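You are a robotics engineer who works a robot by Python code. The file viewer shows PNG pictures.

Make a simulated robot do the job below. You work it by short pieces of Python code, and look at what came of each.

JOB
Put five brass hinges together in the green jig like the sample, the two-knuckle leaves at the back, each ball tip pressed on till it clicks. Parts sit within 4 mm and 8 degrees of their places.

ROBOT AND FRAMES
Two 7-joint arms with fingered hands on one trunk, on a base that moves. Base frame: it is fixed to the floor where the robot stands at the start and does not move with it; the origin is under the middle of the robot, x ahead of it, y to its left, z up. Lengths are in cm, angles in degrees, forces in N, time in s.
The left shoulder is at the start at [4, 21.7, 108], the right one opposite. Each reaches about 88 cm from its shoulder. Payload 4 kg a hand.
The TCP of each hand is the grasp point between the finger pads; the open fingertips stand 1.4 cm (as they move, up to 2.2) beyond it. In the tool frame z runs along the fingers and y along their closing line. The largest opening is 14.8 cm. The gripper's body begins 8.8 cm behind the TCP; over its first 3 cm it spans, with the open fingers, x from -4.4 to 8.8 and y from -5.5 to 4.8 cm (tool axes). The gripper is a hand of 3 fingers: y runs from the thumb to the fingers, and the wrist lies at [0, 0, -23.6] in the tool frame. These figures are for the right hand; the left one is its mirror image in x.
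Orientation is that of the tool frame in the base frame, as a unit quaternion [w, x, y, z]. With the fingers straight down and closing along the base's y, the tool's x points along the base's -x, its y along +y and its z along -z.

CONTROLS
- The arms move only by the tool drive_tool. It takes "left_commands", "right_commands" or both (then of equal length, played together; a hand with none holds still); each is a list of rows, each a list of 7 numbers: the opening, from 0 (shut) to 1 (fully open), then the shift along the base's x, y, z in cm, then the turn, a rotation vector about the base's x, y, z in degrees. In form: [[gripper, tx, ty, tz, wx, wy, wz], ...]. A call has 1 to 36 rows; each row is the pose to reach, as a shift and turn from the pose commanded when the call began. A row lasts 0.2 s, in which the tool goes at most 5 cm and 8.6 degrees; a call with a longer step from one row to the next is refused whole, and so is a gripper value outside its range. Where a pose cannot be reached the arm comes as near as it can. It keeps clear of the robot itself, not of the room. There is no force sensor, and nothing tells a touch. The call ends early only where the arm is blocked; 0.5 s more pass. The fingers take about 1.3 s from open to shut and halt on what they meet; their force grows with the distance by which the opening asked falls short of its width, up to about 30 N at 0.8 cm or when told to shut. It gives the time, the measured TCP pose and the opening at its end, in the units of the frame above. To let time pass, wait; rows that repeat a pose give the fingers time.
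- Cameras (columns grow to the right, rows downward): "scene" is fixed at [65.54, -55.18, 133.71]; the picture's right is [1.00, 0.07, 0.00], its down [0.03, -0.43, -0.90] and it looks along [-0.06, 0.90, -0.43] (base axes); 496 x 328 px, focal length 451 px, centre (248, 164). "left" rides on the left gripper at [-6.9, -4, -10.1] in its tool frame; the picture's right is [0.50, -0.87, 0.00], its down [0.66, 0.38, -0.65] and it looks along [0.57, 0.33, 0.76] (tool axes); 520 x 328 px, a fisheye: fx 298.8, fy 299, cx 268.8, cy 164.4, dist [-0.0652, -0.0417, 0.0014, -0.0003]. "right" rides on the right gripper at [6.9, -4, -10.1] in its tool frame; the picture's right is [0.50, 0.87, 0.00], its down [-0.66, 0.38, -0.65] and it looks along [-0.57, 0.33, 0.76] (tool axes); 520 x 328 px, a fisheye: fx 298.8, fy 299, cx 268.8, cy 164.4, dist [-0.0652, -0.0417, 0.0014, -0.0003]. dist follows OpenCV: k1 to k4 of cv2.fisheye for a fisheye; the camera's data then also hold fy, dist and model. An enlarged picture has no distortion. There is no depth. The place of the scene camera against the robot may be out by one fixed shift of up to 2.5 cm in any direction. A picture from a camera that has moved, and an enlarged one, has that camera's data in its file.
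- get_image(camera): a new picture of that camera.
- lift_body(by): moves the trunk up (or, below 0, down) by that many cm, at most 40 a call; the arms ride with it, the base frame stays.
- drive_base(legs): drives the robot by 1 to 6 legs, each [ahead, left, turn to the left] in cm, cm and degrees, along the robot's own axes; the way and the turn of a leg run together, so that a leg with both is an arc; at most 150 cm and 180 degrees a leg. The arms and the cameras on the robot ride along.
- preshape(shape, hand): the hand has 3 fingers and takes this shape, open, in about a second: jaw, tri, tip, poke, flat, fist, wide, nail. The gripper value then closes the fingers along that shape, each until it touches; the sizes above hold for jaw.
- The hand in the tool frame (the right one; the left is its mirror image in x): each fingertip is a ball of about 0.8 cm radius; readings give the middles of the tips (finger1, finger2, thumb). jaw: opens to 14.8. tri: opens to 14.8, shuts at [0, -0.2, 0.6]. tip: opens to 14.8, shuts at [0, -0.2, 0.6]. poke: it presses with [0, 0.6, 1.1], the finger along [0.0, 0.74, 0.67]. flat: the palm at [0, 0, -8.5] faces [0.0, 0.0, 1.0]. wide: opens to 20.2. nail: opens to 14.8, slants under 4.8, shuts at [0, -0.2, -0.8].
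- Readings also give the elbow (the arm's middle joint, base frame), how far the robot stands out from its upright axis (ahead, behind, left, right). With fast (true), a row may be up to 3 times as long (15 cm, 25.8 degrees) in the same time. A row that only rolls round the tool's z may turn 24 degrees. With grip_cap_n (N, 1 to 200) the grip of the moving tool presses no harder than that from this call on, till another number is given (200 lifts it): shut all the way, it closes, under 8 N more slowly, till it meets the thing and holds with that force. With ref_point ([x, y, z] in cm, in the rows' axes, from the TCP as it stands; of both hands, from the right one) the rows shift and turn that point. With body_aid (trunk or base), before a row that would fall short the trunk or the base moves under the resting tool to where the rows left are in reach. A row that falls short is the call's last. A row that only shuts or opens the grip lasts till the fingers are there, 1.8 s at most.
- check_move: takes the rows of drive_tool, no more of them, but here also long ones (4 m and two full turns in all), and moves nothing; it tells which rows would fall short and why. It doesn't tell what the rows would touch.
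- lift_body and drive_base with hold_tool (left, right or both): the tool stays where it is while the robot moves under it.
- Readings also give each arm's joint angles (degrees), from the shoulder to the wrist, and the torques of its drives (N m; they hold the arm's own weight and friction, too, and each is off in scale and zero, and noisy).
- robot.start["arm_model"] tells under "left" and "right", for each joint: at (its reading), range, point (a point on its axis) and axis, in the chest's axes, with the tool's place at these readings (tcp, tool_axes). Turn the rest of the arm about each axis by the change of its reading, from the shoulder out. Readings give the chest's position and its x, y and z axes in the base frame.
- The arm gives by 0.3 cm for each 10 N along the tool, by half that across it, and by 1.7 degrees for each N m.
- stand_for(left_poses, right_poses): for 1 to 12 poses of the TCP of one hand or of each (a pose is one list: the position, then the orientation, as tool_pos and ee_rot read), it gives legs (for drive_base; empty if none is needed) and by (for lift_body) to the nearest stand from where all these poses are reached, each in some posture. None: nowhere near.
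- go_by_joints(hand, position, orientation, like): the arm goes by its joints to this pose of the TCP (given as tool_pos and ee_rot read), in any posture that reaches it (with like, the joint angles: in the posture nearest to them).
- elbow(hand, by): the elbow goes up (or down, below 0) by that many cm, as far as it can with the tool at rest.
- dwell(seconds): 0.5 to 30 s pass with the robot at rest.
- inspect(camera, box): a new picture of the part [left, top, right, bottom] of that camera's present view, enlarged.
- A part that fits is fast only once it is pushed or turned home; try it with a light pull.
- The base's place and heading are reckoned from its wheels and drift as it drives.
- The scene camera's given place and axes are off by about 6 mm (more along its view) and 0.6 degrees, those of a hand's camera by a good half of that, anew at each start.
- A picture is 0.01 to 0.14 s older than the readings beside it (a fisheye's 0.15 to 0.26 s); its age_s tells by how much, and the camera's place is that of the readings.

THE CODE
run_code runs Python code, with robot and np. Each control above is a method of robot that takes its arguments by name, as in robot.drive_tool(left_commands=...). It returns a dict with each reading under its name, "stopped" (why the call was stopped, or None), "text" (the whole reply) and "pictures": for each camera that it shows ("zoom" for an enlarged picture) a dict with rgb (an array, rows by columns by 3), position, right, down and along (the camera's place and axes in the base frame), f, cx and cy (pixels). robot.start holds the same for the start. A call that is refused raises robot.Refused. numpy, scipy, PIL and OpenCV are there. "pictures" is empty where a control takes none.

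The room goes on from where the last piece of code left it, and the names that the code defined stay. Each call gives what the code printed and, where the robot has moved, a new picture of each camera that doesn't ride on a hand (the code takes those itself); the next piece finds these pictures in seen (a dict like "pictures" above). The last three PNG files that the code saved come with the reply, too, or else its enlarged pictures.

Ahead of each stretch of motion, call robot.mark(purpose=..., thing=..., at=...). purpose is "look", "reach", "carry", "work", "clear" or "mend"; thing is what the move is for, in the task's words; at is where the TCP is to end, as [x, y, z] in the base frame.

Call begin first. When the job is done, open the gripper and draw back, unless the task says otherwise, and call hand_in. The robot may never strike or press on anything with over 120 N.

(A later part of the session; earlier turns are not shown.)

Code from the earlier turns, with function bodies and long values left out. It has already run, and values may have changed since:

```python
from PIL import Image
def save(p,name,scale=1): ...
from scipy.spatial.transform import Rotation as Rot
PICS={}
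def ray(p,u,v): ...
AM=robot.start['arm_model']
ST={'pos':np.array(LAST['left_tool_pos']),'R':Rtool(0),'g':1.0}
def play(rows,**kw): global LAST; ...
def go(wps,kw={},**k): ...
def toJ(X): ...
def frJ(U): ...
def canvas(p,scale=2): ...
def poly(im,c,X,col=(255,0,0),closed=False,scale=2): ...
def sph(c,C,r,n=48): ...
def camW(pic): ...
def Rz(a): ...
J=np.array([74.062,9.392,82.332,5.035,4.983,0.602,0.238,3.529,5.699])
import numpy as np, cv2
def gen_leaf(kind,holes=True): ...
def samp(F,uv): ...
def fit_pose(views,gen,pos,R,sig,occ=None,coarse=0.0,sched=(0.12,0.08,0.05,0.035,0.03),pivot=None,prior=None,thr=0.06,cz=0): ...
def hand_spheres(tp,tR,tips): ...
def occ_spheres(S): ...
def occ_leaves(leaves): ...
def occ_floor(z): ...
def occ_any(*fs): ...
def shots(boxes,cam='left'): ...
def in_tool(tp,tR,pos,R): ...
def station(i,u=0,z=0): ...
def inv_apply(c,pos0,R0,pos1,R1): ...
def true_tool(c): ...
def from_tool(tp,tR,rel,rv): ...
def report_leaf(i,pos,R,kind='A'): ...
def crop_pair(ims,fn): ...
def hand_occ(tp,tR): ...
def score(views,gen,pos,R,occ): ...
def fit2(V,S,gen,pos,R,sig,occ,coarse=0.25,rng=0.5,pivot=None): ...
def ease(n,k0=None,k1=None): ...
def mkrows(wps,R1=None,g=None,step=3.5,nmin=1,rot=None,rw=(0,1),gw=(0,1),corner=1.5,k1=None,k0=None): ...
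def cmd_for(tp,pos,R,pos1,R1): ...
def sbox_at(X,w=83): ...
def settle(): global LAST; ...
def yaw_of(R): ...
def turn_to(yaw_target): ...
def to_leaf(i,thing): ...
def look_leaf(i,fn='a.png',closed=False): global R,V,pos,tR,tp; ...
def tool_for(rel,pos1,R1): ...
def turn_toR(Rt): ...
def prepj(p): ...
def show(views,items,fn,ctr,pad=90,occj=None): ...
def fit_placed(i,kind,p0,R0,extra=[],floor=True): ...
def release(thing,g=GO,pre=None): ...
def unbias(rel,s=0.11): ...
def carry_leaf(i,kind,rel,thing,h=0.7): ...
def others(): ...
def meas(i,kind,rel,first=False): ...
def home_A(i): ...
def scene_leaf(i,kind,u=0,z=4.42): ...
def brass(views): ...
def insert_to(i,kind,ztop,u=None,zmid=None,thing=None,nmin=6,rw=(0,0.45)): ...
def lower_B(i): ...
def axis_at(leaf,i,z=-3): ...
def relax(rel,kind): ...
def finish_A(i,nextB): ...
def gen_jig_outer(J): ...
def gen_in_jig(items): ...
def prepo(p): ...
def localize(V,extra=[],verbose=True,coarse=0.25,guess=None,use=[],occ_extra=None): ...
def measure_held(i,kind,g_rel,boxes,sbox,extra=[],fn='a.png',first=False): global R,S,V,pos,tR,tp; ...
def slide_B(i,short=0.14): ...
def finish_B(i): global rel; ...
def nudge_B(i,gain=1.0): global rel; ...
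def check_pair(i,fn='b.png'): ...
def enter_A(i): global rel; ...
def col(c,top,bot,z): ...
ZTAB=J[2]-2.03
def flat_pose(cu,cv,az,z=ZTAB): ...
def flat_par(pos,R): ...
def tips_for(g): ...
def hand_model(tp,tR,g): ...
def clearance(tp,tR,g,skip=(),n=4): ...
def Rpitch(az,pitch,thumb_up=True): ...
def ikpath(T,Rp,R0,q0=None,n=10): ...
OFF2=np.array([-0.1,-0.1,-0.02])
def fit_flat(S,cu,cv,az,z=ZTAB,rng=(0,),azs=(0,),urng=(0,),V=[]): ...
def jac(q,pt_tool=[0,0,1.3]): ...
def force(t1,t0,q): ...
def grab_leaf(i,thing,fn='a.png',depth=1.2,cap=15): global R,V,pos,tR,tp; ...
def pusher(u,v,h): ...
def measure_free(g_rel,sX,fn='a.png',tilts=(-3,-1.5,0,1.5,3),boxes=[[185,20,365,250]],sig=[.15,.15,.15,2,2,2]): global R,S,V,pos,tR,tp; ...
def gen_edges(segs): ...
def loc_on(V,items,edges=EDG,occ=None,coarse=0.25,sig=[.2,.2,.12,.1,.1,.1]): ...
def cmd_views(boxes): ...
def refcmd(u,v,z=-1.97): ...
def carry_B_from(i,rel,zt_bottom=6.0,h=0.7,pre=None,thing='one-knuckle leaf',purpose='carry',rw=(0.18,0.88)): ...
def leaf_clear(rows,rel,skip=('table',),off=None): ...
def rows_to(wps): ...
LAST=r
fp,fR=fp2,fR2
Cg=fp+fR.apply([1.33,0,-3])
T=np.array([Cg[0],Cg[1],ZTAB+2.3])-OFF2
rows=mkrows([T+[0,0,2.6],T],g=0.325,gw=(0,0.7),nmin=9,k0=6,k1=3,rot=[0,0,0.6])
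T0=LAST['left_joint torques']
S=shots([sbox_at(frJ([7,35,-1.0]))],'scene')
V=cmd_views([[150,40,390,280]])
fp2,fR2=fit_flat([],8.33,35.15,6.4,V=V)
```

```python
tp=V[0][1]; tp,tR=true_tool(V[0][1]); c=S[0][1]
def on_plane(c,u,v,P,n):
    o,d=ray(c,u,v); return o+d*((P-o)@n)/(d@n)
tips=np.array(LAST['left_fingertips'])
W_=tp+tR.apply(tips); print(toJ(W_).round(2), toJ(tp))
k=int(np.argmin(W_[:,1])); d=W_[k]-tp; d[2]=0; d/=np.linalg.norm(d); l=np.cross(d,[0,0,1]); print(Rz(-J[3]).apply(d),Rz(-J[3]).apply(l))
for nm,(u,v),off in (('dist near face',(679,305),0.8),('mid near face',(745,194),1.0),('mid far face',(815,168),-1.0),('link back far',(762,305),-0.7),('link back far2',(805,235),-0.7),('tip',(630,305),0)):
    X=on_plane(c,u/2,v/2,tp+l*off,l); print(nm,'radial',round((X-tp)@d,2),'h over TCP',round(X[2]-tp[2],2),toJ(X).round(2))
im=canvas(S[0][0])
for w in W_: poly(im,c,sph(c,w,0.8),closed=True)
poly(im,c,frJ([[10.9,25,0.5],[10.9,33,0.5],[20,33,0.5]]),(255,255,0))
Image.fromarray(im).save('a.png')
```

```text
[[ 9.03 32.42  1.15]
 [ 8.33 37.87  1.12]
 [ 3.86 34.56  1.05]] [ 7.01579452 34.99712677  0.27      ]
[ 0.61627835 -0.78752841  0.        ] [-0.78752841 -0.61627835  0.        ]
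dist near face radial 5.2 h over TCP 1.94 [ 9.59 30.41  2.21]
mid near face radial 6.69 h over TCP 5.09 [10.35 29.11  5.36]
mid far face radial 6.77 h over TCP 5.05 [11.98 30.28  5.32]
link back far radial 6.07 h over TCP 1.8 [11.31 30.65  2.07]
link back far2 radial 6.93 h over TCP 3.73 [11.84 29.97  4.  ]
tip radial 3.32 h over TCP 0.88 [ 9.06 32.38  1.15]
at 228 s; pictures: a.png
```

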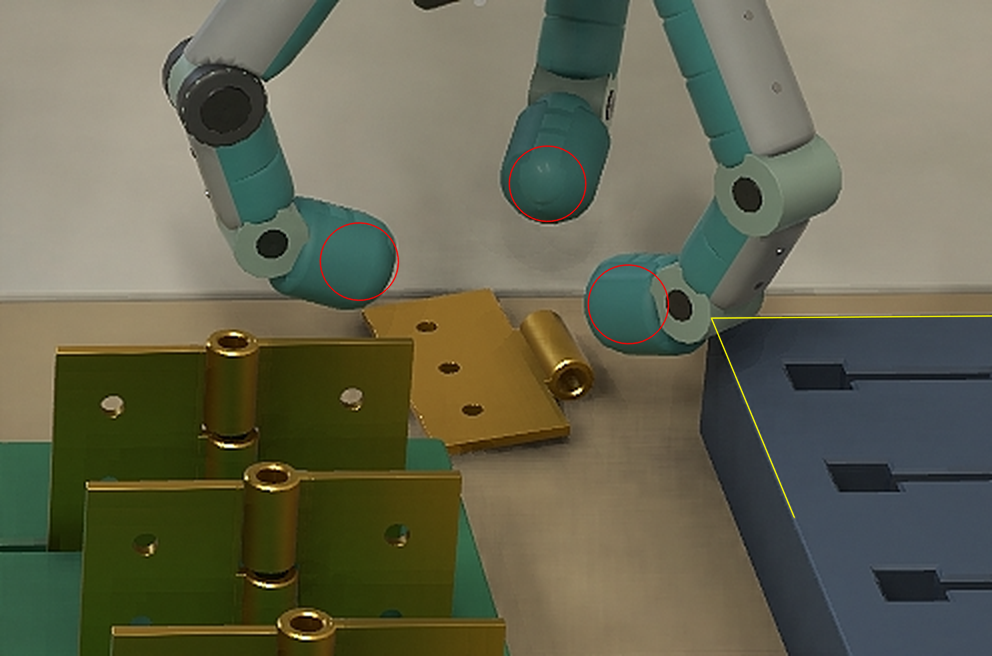

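```python
P0=ST['pos'].copy(); RJ=Rz(J[3])
robot.mark(purpose='mend',thing='fallen one-knuckle leaf',at=(P0+RJ.apply([-1.1,0,-2.3])).tolist())
go([P0+RJ.apply([-0.5,0.07,-0.9]),P0+RJ.apply([-0.55,0.07,-1.75]),P0+RJ.apply([-1.15,0.0,-2.1])],nmin=9,corner=0.2); settle()
print(LAST['left_fingertips'],force(LAST['left_joint torques'],T0,LAST['left_joint angles']))
S=shots([sbox_at(frJ([7,35,-1.0]))],'scene'); V=cmd_views([[150,40,390,280]]); save(S[0][0],'a.png',2); save(V[0][0],'b.png',2)
fp2,fR2=fit_flat([],7.6,35.2,6.4,V=V,urng=(-0.4,0,0.4))
```

```text
t=229.8 stop=None cmd=[76.87 44.75 80.35] read-cmd=[-0.19 -0.1   0.24] rot=[-0.19  0.31  0.09] w=4.84 q=[  99   72 -109  102 -118   95 -167]
[[-2.81, 1.68, -0.88], [2.69, 1.65, -0.87], [-0.05, -3.19, -0.76]] [0.1 0.  0.8]
flat [ 8.24 35.14 -1.56  6.4 ] 0.22 [(205, 262)]
at 230 s; pictures: scene, a.png, b.png, c.png
```

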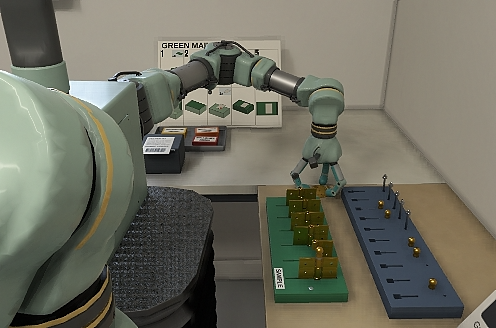

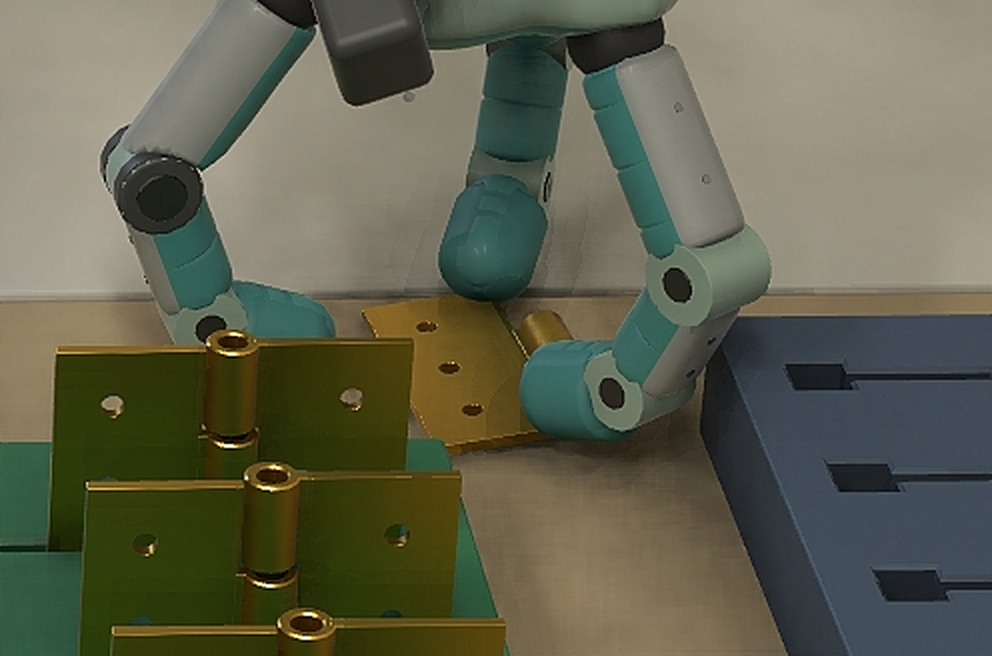

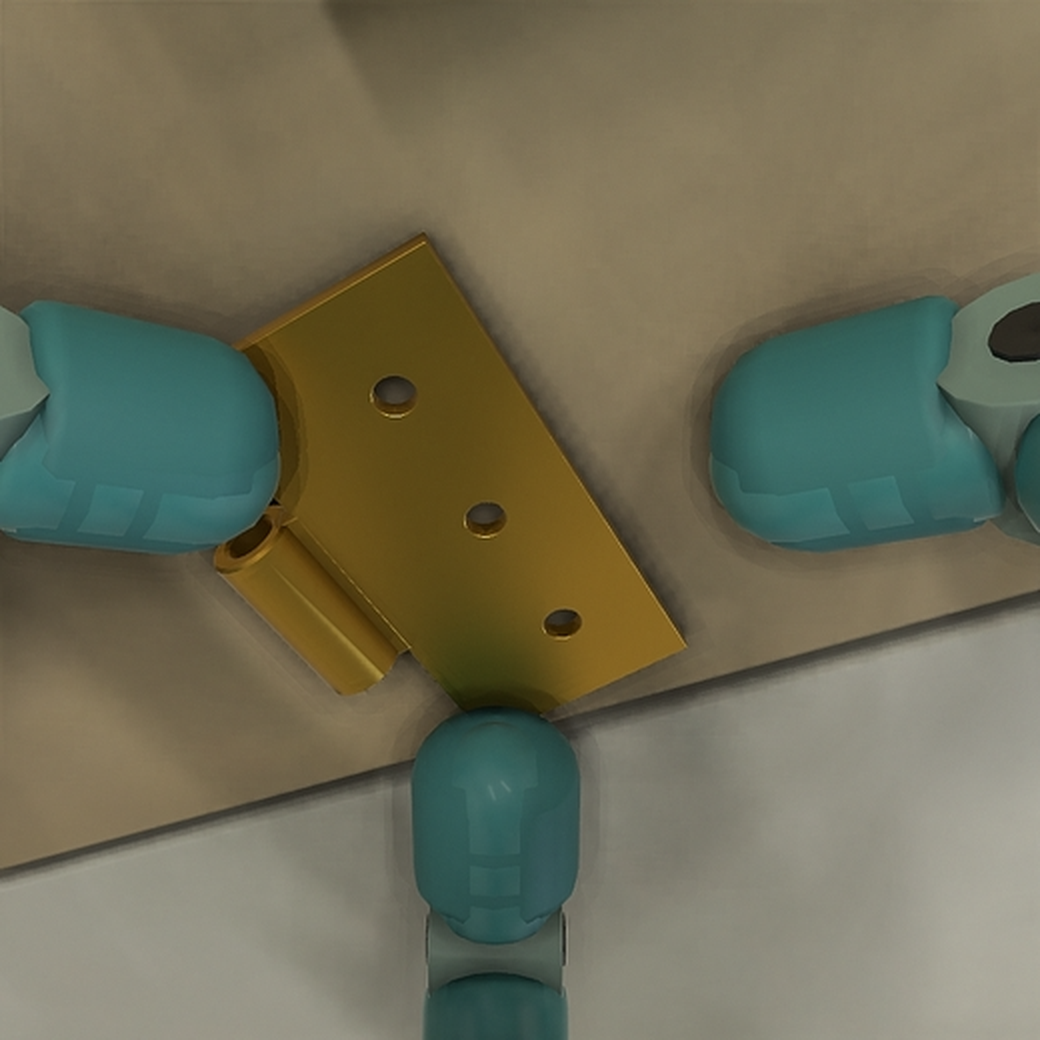

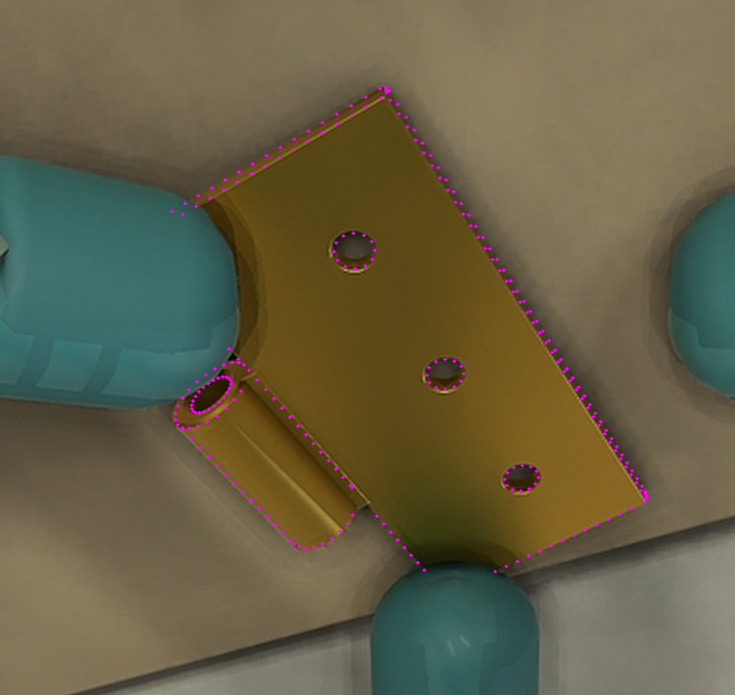

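```python
T0=LAST['left_joint torques']
P0=ST['pos'].copy()
go([P0+RJ.apply([0.72,0.08,0]),P0+RJ.apply([0.72,0.08,-0.45])],nmin=6,corner=0.15); settle()
print(LAST['left_fingertips'],force(LAST['left_joint torques'],T0,LAST['left_joint angles']))
S=shots([sbox_at(frJ([7,35,-1.0]))],'scene'); V=cmd_views([[150,40,390,280]]); save(S[0][0],'a.png',2); save(V[0][0],'b.png',2)
fp2,fR2=fit_flat([],8.24,35.2,6.4,V=V)
```

```text
t=232.1 stop=None cmd=[77.58 44.9  79.9 ] read-cmd=[-0.14 -0.15  0.57] rot=[-0.25  0.06  0.34] w=4.84 q=[ 101   70 -112  100 -116   93 -167]
[[-2.81, 1.67, -0.86], [2.64, 1.69, -0.79], [-0.05, -3.19, -0.76]] [-2.6  1.4  9.3]
flat [ 8.21 34.99 -1.58  6.42] 0.14 [(116, 284)]
at 233 s; pictures: scene, a.png, b.png, c.png
```

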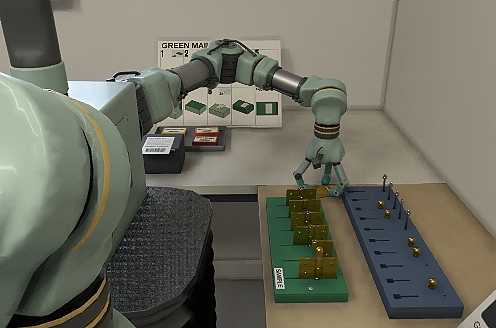

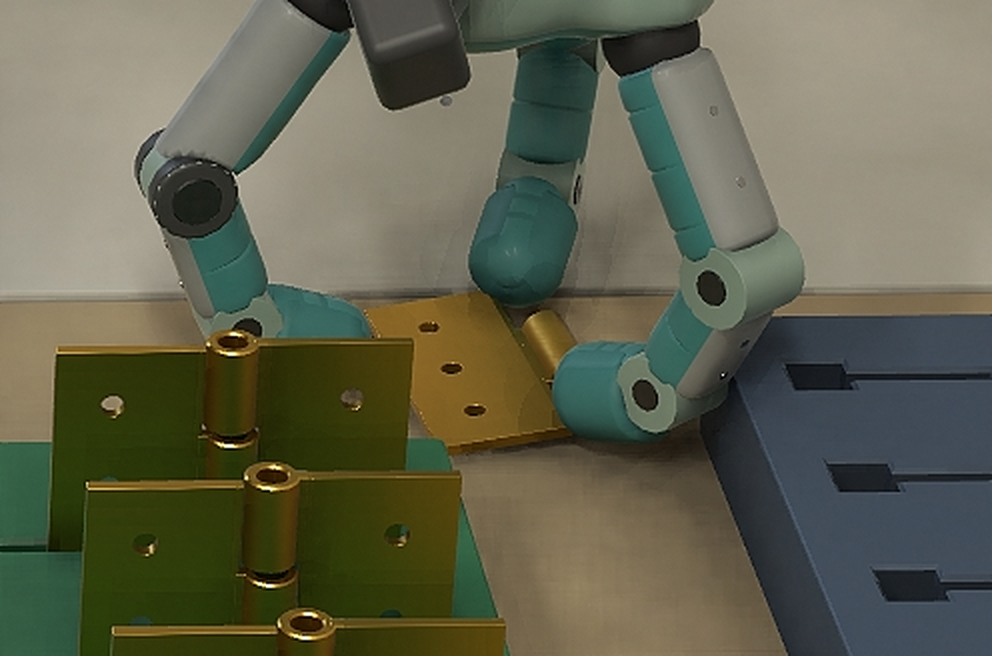

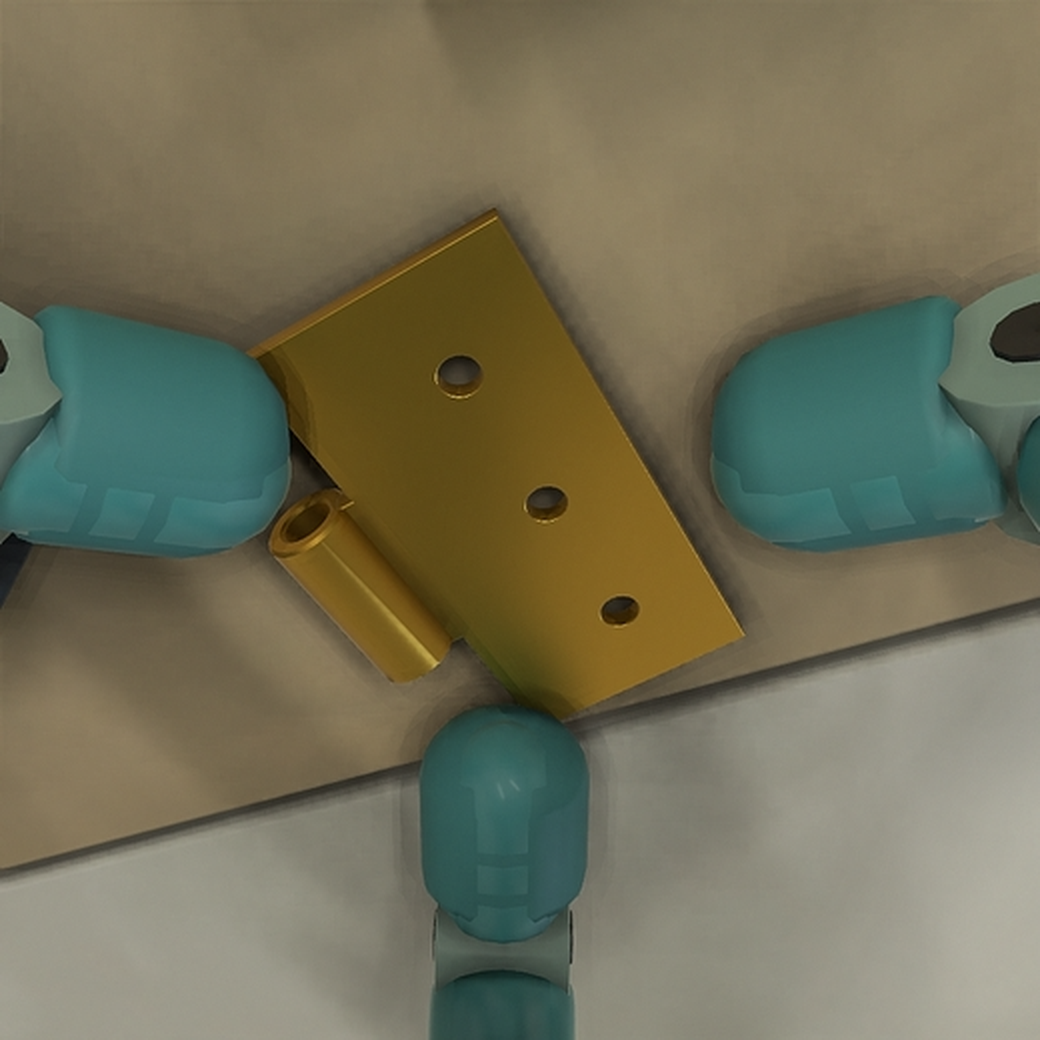

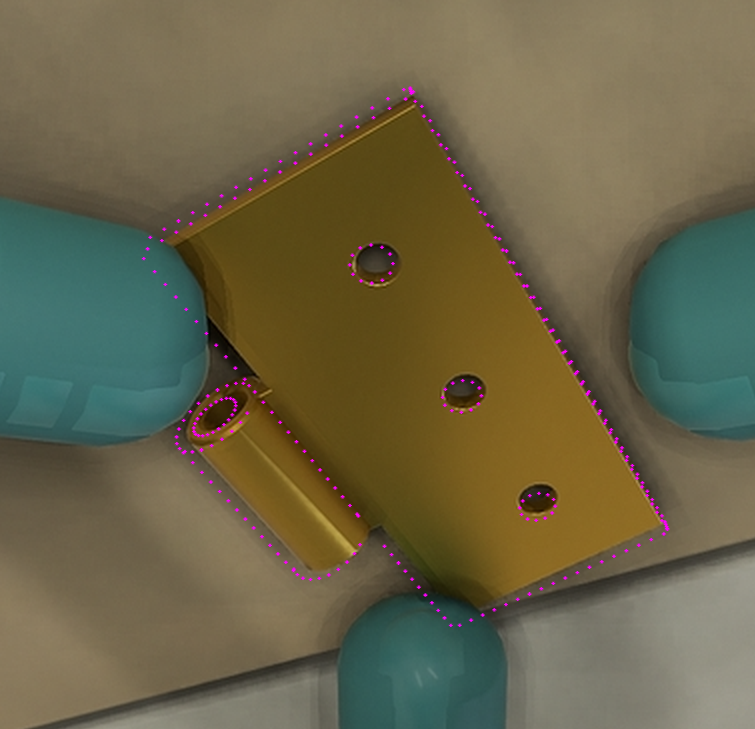

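```python
t1=np.array(LAST['left_joint torques']); print(t1,T0,t1-T0)
q=np.array(LAST['left_joint angles']); w=1/np.array([.4,.4,.25,.25,.05,.05,.05])
for nm,pt in (('near',[-2.81,1.67,0]),('far',[2.69,1.65,0]),('thumb',[0,-3.2,0]),('mid',[0,0,0]),('near joint',[-5.2,3,-2]),('far back',[4,2.4,0])):
    Jm=jac(q,pt); F,res,_,_=np.linalg.lstsq(Jm*w[:,None],-(t1-T0)*w,rcond=None); print(nm,Rz(-J[3]).apply(F).round(1),res)
occ=hand_occ(ST['pos']+OFF2+[0,0,0.4],ST['R'])
p1,R1_,inf=fit_pose(brass(V),gen_leaf('B'),*flat_pose(8.24,35.15,6.4,ZTAB-0.4),[.4,.4,.4,3,3,4],occ,coarse=0.25,cz=0.2,pivot=frJ([7,35,-2]))
print(flat_par(p1,R1_),inf['x'].round(2),inf['inl'])
p2,R2_,inf=fit_pose(brass(S),gen_leaf('B'),*flat_pose(8.24,35.15,6.4,ZTAB),[.2,.1,.1,3,3,4],occ_any(occ,occ_leaves(others())),pivot=frJ([7,35,-2]))
print(flat_par(p2,R2_),inf['x'].round(2),inf['inl'])
show(V+S,[(gen_leaf('B'),p1,R1_,occ,(255,0,255))],'c.png',p1+R1_.apply([[0,0,0],[3.4,0,-6],[0,0,-6],[3.4,0,0]]))
Z=shots([[200,170,330,270],[120,100,240,200]]); crop_pair([canvas(Z[0][0]),canvas(Z[1][0])],'b.png')
```

```text
[ 8.71 -2.28  4.86 -0.24 -0.03 -0.55  0.  ] [11.33, -1.72, 6.99, -0.15, 0.01, 0.03, 0.04] [-2.62 -0.56 -2.13 -0.09 -0.04 -0.58 -0.04]
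near [-3.5  2.4  9.4] [8.87106503]
far [-3.   0.4  9.2] [2.59767597]
thumb [-1.6  1.6  9.2] [7.36901301]
mid [-2.7  1.5  9.4] [3.17175122]
near joint [-4.5  3.4  9.3] [22.03313064]
far back [-3.1 -0.1  9. ] [5.25501302]
[ 8.27 35.23 -1.97  6.52] [ 0.02  0.08 -0.   -0.38  0.39  0.09] [(227, 284)]
[ 8.28 35.16 -1.54  6.9 ] [ 0.04  0.01  0.01  0.02 -0.16  0.5 ] [(131, 200)]
at 233 s; pictures: c.png
```

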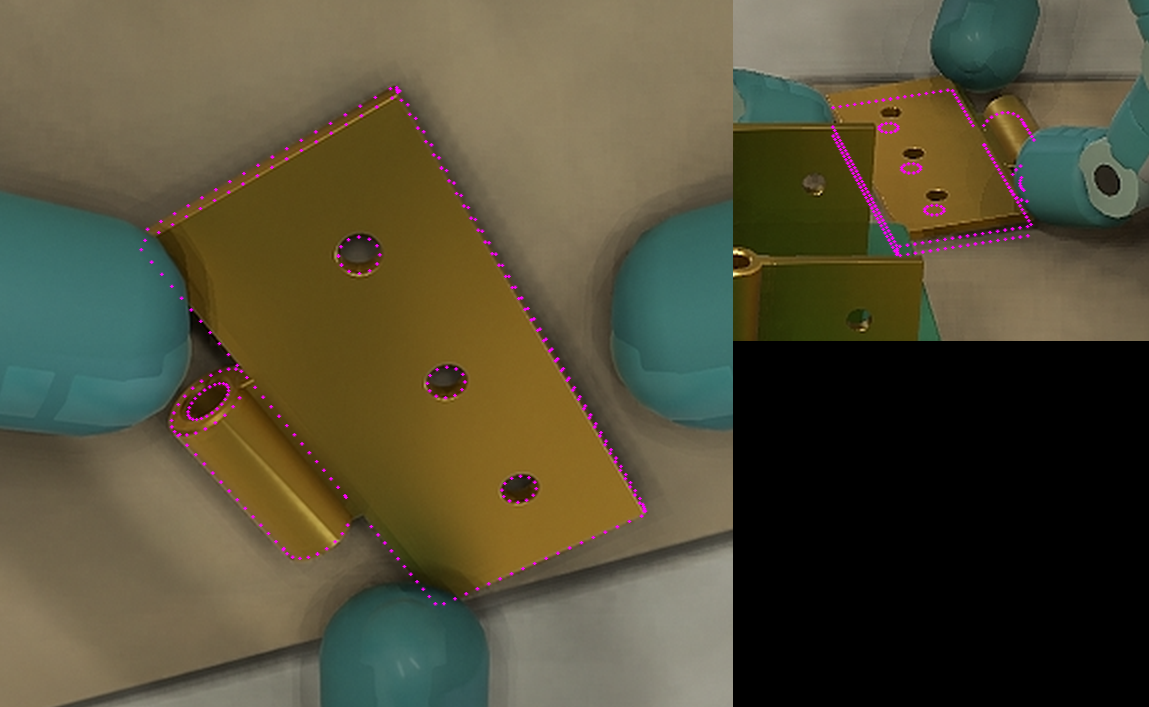

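```python
robot.mark(purpose='mend',thing='fallen one-knuckle leaf',at=ST['pos'].tolist())
play([[0,0,0,0,0,0,0]],grip_cap_n=5); settle()
print(LAST['left_fingertips'],LAST['left_grip_width'],force(LAST['left_joint torques'],T0,LAST['left_joint angles']))
S=shots([sbox_at(frJ([7,35,-1.0]))],'scene'); V=cmd_views([[150,40,390,280]]); save(S[0][0],'a.png',2); save(V[0][0],'b.png',2)
```

```text
t=235.2 stop=None cmd=[77.58 44.9  79.9 ] read-cmd=[ 0.09 -0.19  0.48] rot=[-0.07 -0.09  0.18] w=1.41 q=[ 101   70 -112  100 -116   92 -167]
[[-1.76, 0.9, -0.93], [1.76, 0.89, -0.9], [0.07, -0.38, -0.93]] 1.26 [1.9 0.1 5.5]
at 236 s; pictures: scene, a.png, b.png
```

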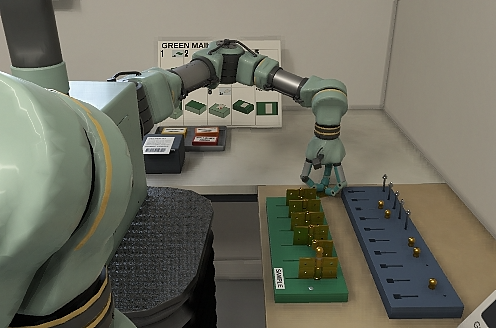

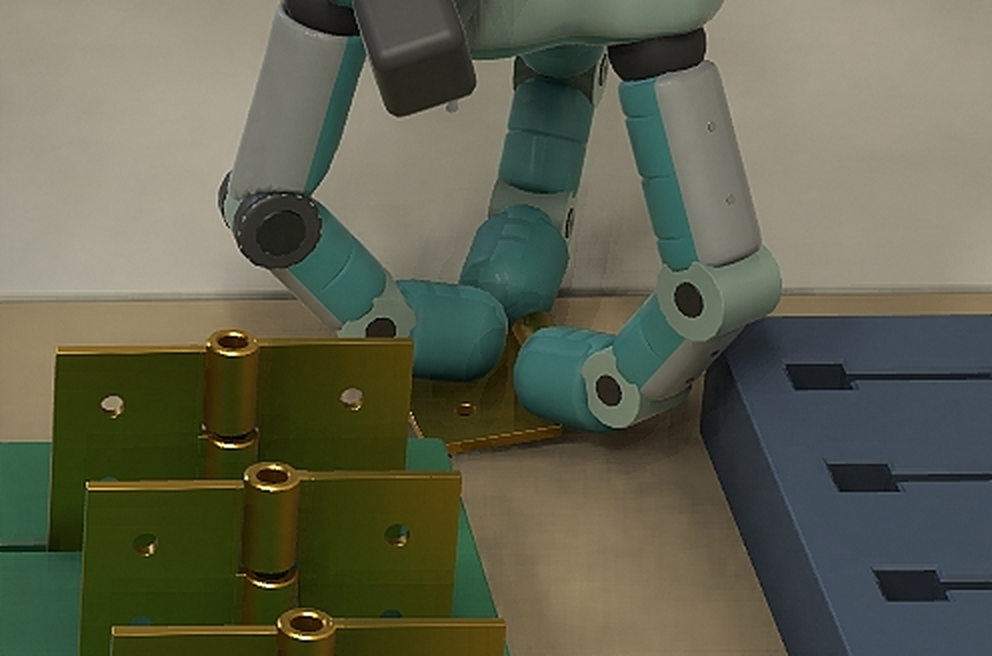

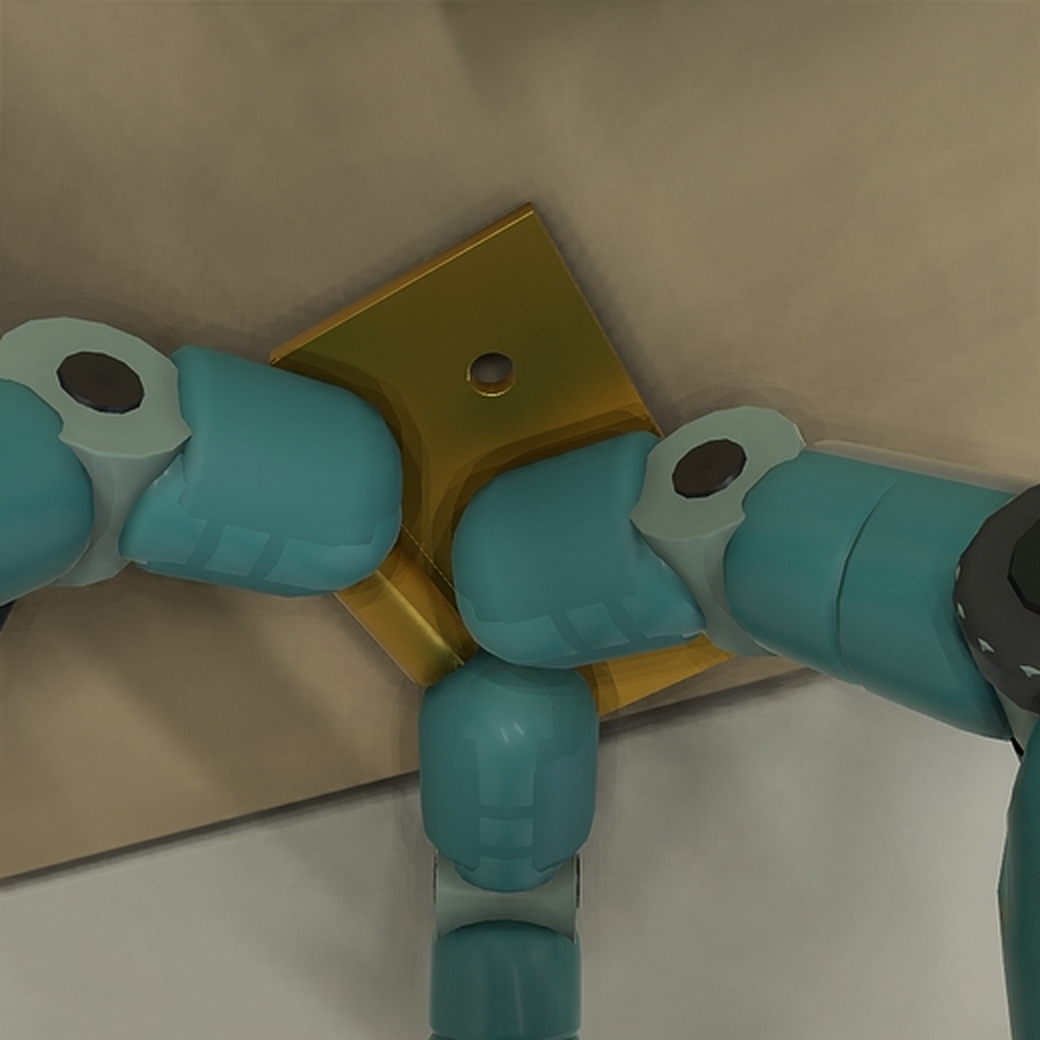

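```python
P0=ST['pos'].copy()
robot.mark(purpose='mend',thing='fallen one-knuckle leaf',at=(P0+RJ.apply([-1.5,-0.3,0.4])).tolist())
go([P0+RJ.apply([-0.1,0,0.38]),P0+RJ.apply([-1.5,-0.3,0.4])],nmin=7,corner=0.15); settle()
print(LAST['left_fingertips'],LAST['left_grip_width'],force(LAST['left_joint torques'],T0,LAST['left_joint angles']))
S=shots([sbox_at(frJ([7,35,-1.0]))],'scene'); V=cmd_views([[150,40,390,280]]); save(S[0][0],'a.png',2); save(V[0][0],'b.png',2)
```

```text
t=238.1 stop=None cmd=[76.11 44.47 80.3 ] read-cmd=[-0.13 -0.17  0.28] rot=[-0.27  0.22  0.09] w=1.17 q=[ 101   72 -112  104 -117   94 -165]
[[-1.77, 0.81, -0.95], [1.82, 0.89, -0.89], [0.07, -0.38, -0.93]] 1.17 [-0.4  0.2 -0.2]
at 239 s; pictures: scene, a.png, b.png
```

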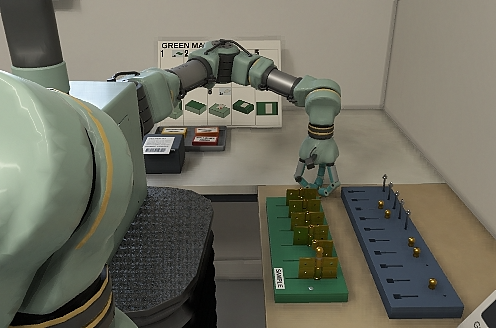

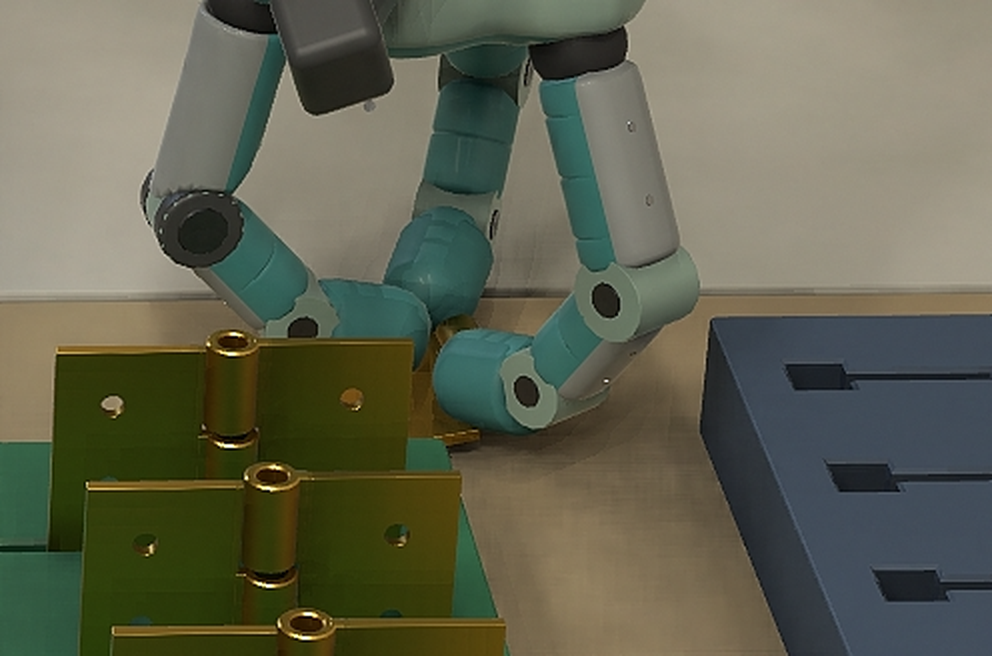

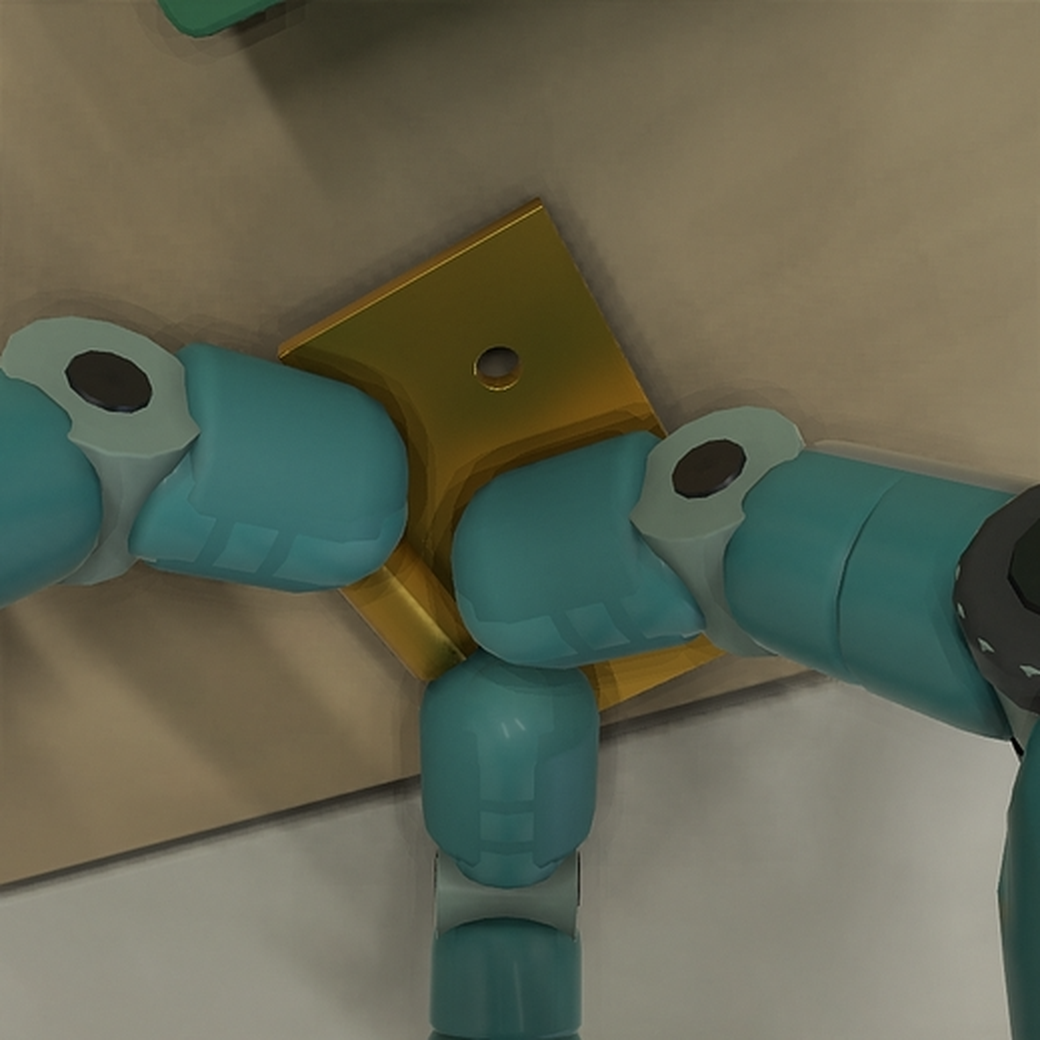

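```python
play([[0.325,0,0,0,0,0,0]]); settle()
print(LAST['left_fingertips'],LAST['left_grip_width'],force(LAST['left_joint torques'],T0,LAST['left_joint angles']))
S=shots([sbox_at(frJ([7,35,-1.0]))],'scene'); V=cmd_views([[150,40,390,280]]); save(S[0][0],'a.png',2)
tp,tR=true_tool(V[0][1]); occ=hand_occ(tp,tR)
best=[]
for du in (-0.3,0,0.3):
    c_=fit_pose(brass(V),gen_leaf('B'),*flat_pose(6.5+du,34.9,6.8,ZTAB-0.1),[.4,.4,.3,.3,.3,4],occ,coarse=0.25,cz=0.1,pivot=frJ([6,35,-2])); best.append((score(brass(V),gen_leaf('B'),c_[0],c_[1],occ),c_))
p1,R1_,inf=max(best,key=lambda x:x[0])[1]
print(flat_par(p1,R1_),inf['inl'],'tool in leaf frame',R1_.inv().apply(tp-p1).round(2))
show(V,[(gen_leaf('B'),p1,R1_,occ,(255,0,255))],'c.png',p1+R1_.apply([[0,0,0],[3.4,0,-6],[0,0,-6],[3.4,0,0]]))
```

```text
t=242.5 stop=None cmd=[76.11 44.47 80.3 ] read-cmd=[-0.12 -0.17  0.3 ] rot=[-0.27  0.22  0.09] w=4.9 q=[ 101   72 -112  104 -117   94 -165]
[[-2.77, 1.61, -0.8], [2.7, 1.58, -0.8], [-0.06, -3.19, -0.71]] 4.9 [-0.1  0.1  0.1]
[ 6.51 34.97 -1.59  5.58] [(223, 284)] tool in leaf frame [ 1.46  0.14 -2.94]
at 243 s; pictures: scene, a.png, c.png
```

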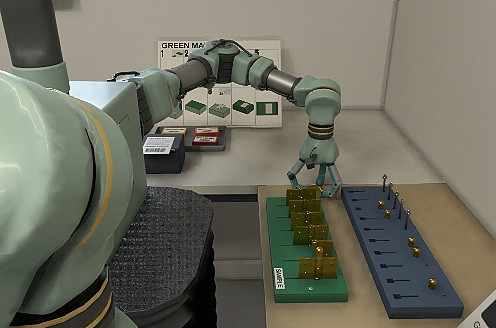

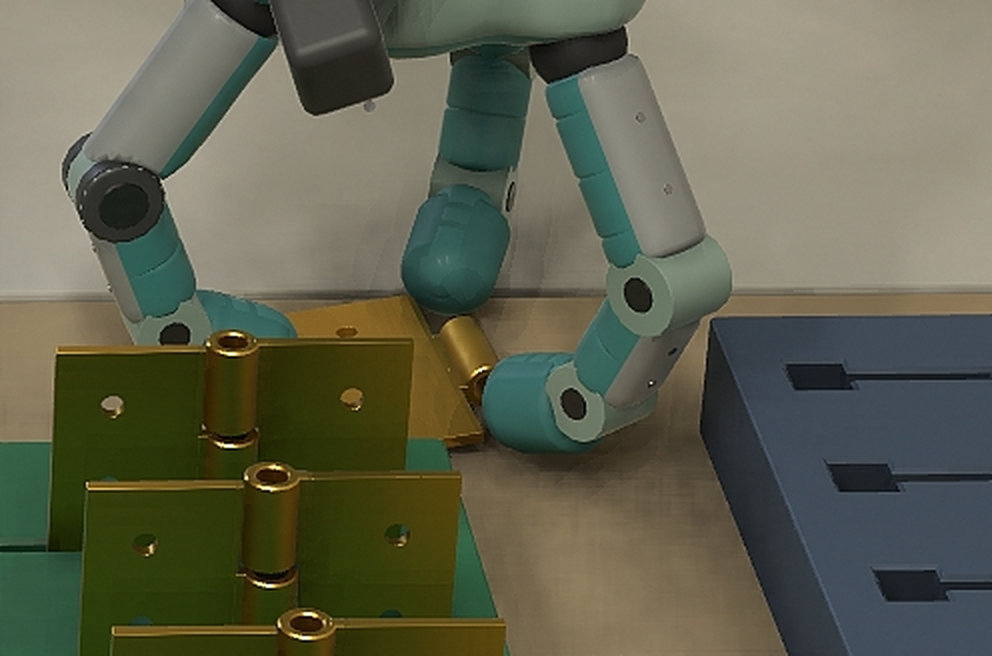

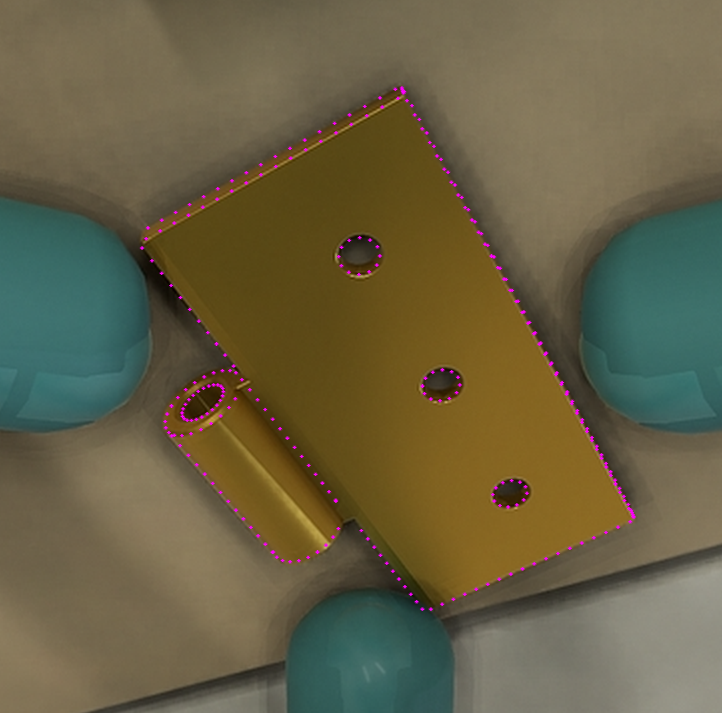

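```python
T0=LAST['left_joint torques']; P0=ST['pos'].copy()
robot.mark(purpose='mend',thing='fallen one-knuckle leaf',at=(P0+RJ.apply([0.28,0,-0.7])).tolist())
go([P0+RJ.apply([0.28,0,-0.1]),P0+RJ.apply([0.28,0,-0.7])],nmin=5,corner=0.15,rot=[0,0,-0.5]); settle()
def contact():
    t1=np.array(LAST['left_joint torques']); q=np.array(LAST['left_joint angles']); w=1/np.array([.4,.4,.25,.25,.05,.05,.05])
    for nm,pt in (('near',[-2.81,1.67,0]),('far',[2.69,1.65,0]),('thumb',[0,-3.2,0]),('mid',[0,0,0])):
        Jm=jac(q,pt); F,res,_,_=np.linalg.lstsq(Jm*w[:,None],-(t1-T0)*w,rcond=None); print(nm,Rz(-J[3]).apply(F).round(1),res.round(1),end='; ')
    print(LAST['left_fingertips'])
contact()
def flat_rel(cu,cv,az,dz=0,dus=(0,)):
    global V,S,p1,R1_,tp,tR
    S=shots([sbox_at(frJ([cu-1,cv,-1.0]))],'scene'); V=cmd_views([[150,40,390,280]]); save(S[0][0],'a.png',2)
    tp,tR=true_tool(V[0][1]); occ=hand_occ(tp,tR); best=[]
    for du in dus:
      for z in (0,-0.2,-0.4):
        c_=fit_pose(brass(V),gen_leaf('B'),*flat_pose(cu+du,cv,az,ZTAB+dz+z),[.4,.4,.3,2,2,4],occ,coarse=0.2,cz=0.1,pivot=tp); best.append((score(brass(V),gen_leaf('B'),c_[0],c_[1],occ),c_))
    p1,R1_,inf=max(best,key=lambda x:x[0])[1]
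    print(flat_par(p1,R1_),inf['x'].round(2),inf['inl'],'tool in leaf frame',R1_.inv().apply(tp-p1).round(2))
    show(V,[(gen_leaf('B'),p1,R1_,occ,(255,0,255))],'c.png',p1+R1_.apply([[0,0,0],[3.4,0,-6],[0,0,-6],[3.4,0,0]]),pad=200)
flat_rel(6.51,34.97,5.6)
```

```text
t=244.5 stop=None cmd=[76.39 44.49 79.6 ] read-cmd=[-0.28 -0.1   0.41] rot=[-0.19  0.31  0.11] w=4.87 q=[ 100   72 -112  103 -117   93 -166]
near [-0.1  0.7  3.6] [3.6]; far [-0.1 -0.   3.7] [2.6]; thumb [0.6 0.4 3.6] [1.9]; mid [0.1 0.3 3.7] [2.4]; [[-2.77, 1.61, -0.8], [2.81, 1.63, -0.96], [-0.05, -3.13, -0.78]]
[ 6.57 34.96 -1.76  5.56] [ 0.06  0.   -0.    0.07  0.09 -0.03] [(226, 284)] tool in leaf frame [ 1.3   0.69 -2.93]
at 245 s; pictures: scene, a.png, c.png
```

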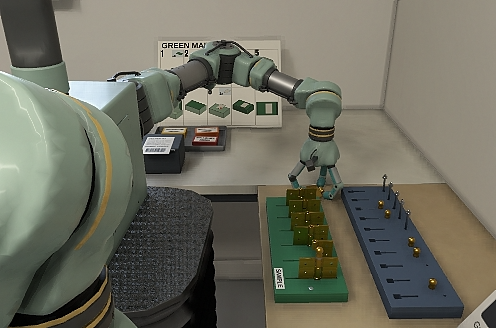

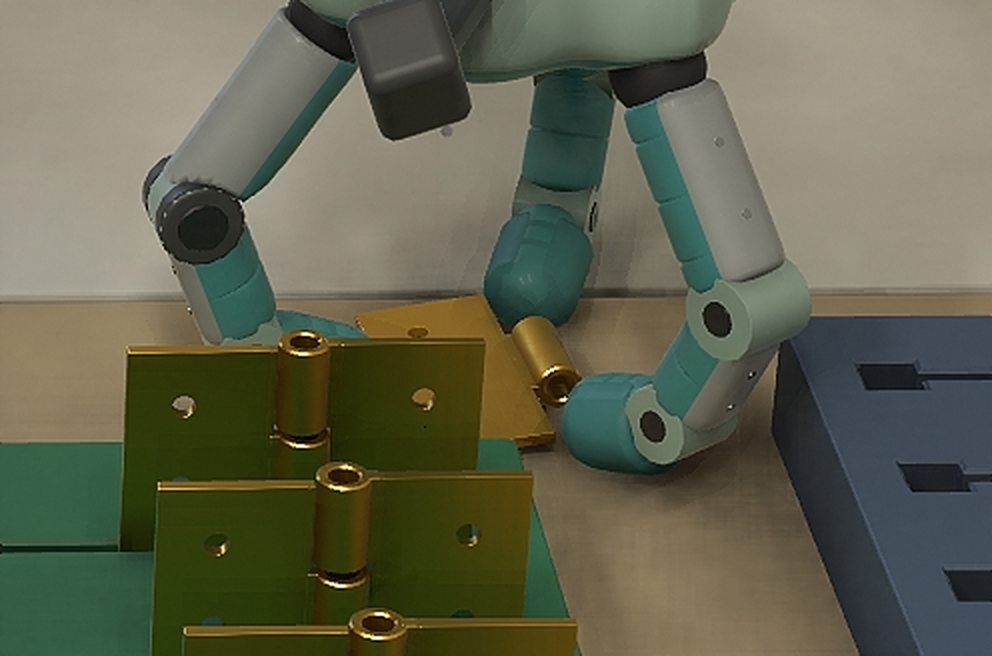

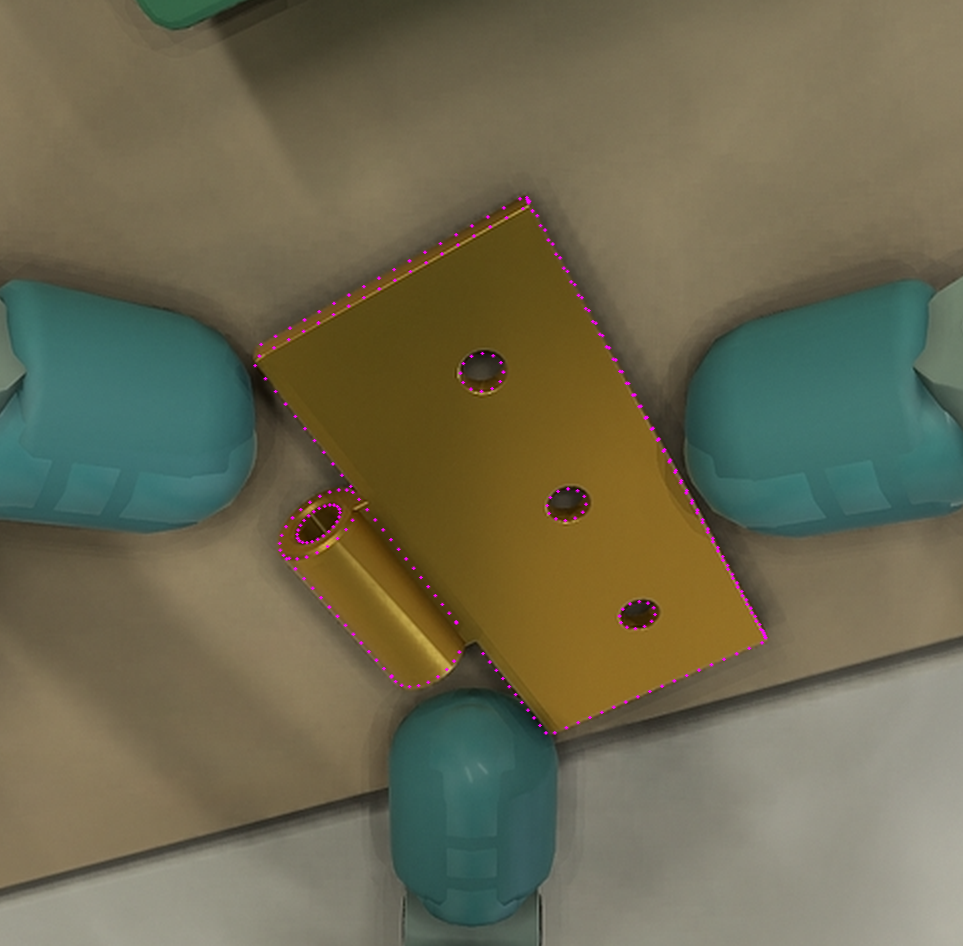

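```python
play([[0.325,0,0,-0.12,0,0,0],[0,0,0,-0.12,0,0,0]],grip_cap_n=5); settle(); contact(); print(LAST['left_grip_width'])
flat_rel(6.57,34.96,5.6,dz=-0.1,dus=(-0.2,0.2)); save(V[0][0],'b.png',2)
```

```text
t=246.0 stop=None cmd=[76.39 44.49 79.48] read-cmd=[-0.26 -0.13  0.53] rot=[-0.18  0.15  0.11] w=3.71 q=[ 100   72 -112  103 -117   93 -166]
near [1.  1.4 5.8] [9.]; far [1.  0.4 5.9] [3.8]; thumb [2.1 1.1 5.9] [1.8]; mid [1.4 1.  5.9] [3.3]; [[-1.75, 1.02, -0.87], [1.88, 1.02, -0.81], [0.04, -2.77, -0.77]]
3.11
[ 6.52 35.04 -1.89  5.91] [-0.23  0.06 -0.26  0.81 -0.9   0.39] [(165, 205)] tool in leaf frame [ 1.27  0.65 -2.85]
at 247 s; pictures: scene, a.png, c.png, b.png
```

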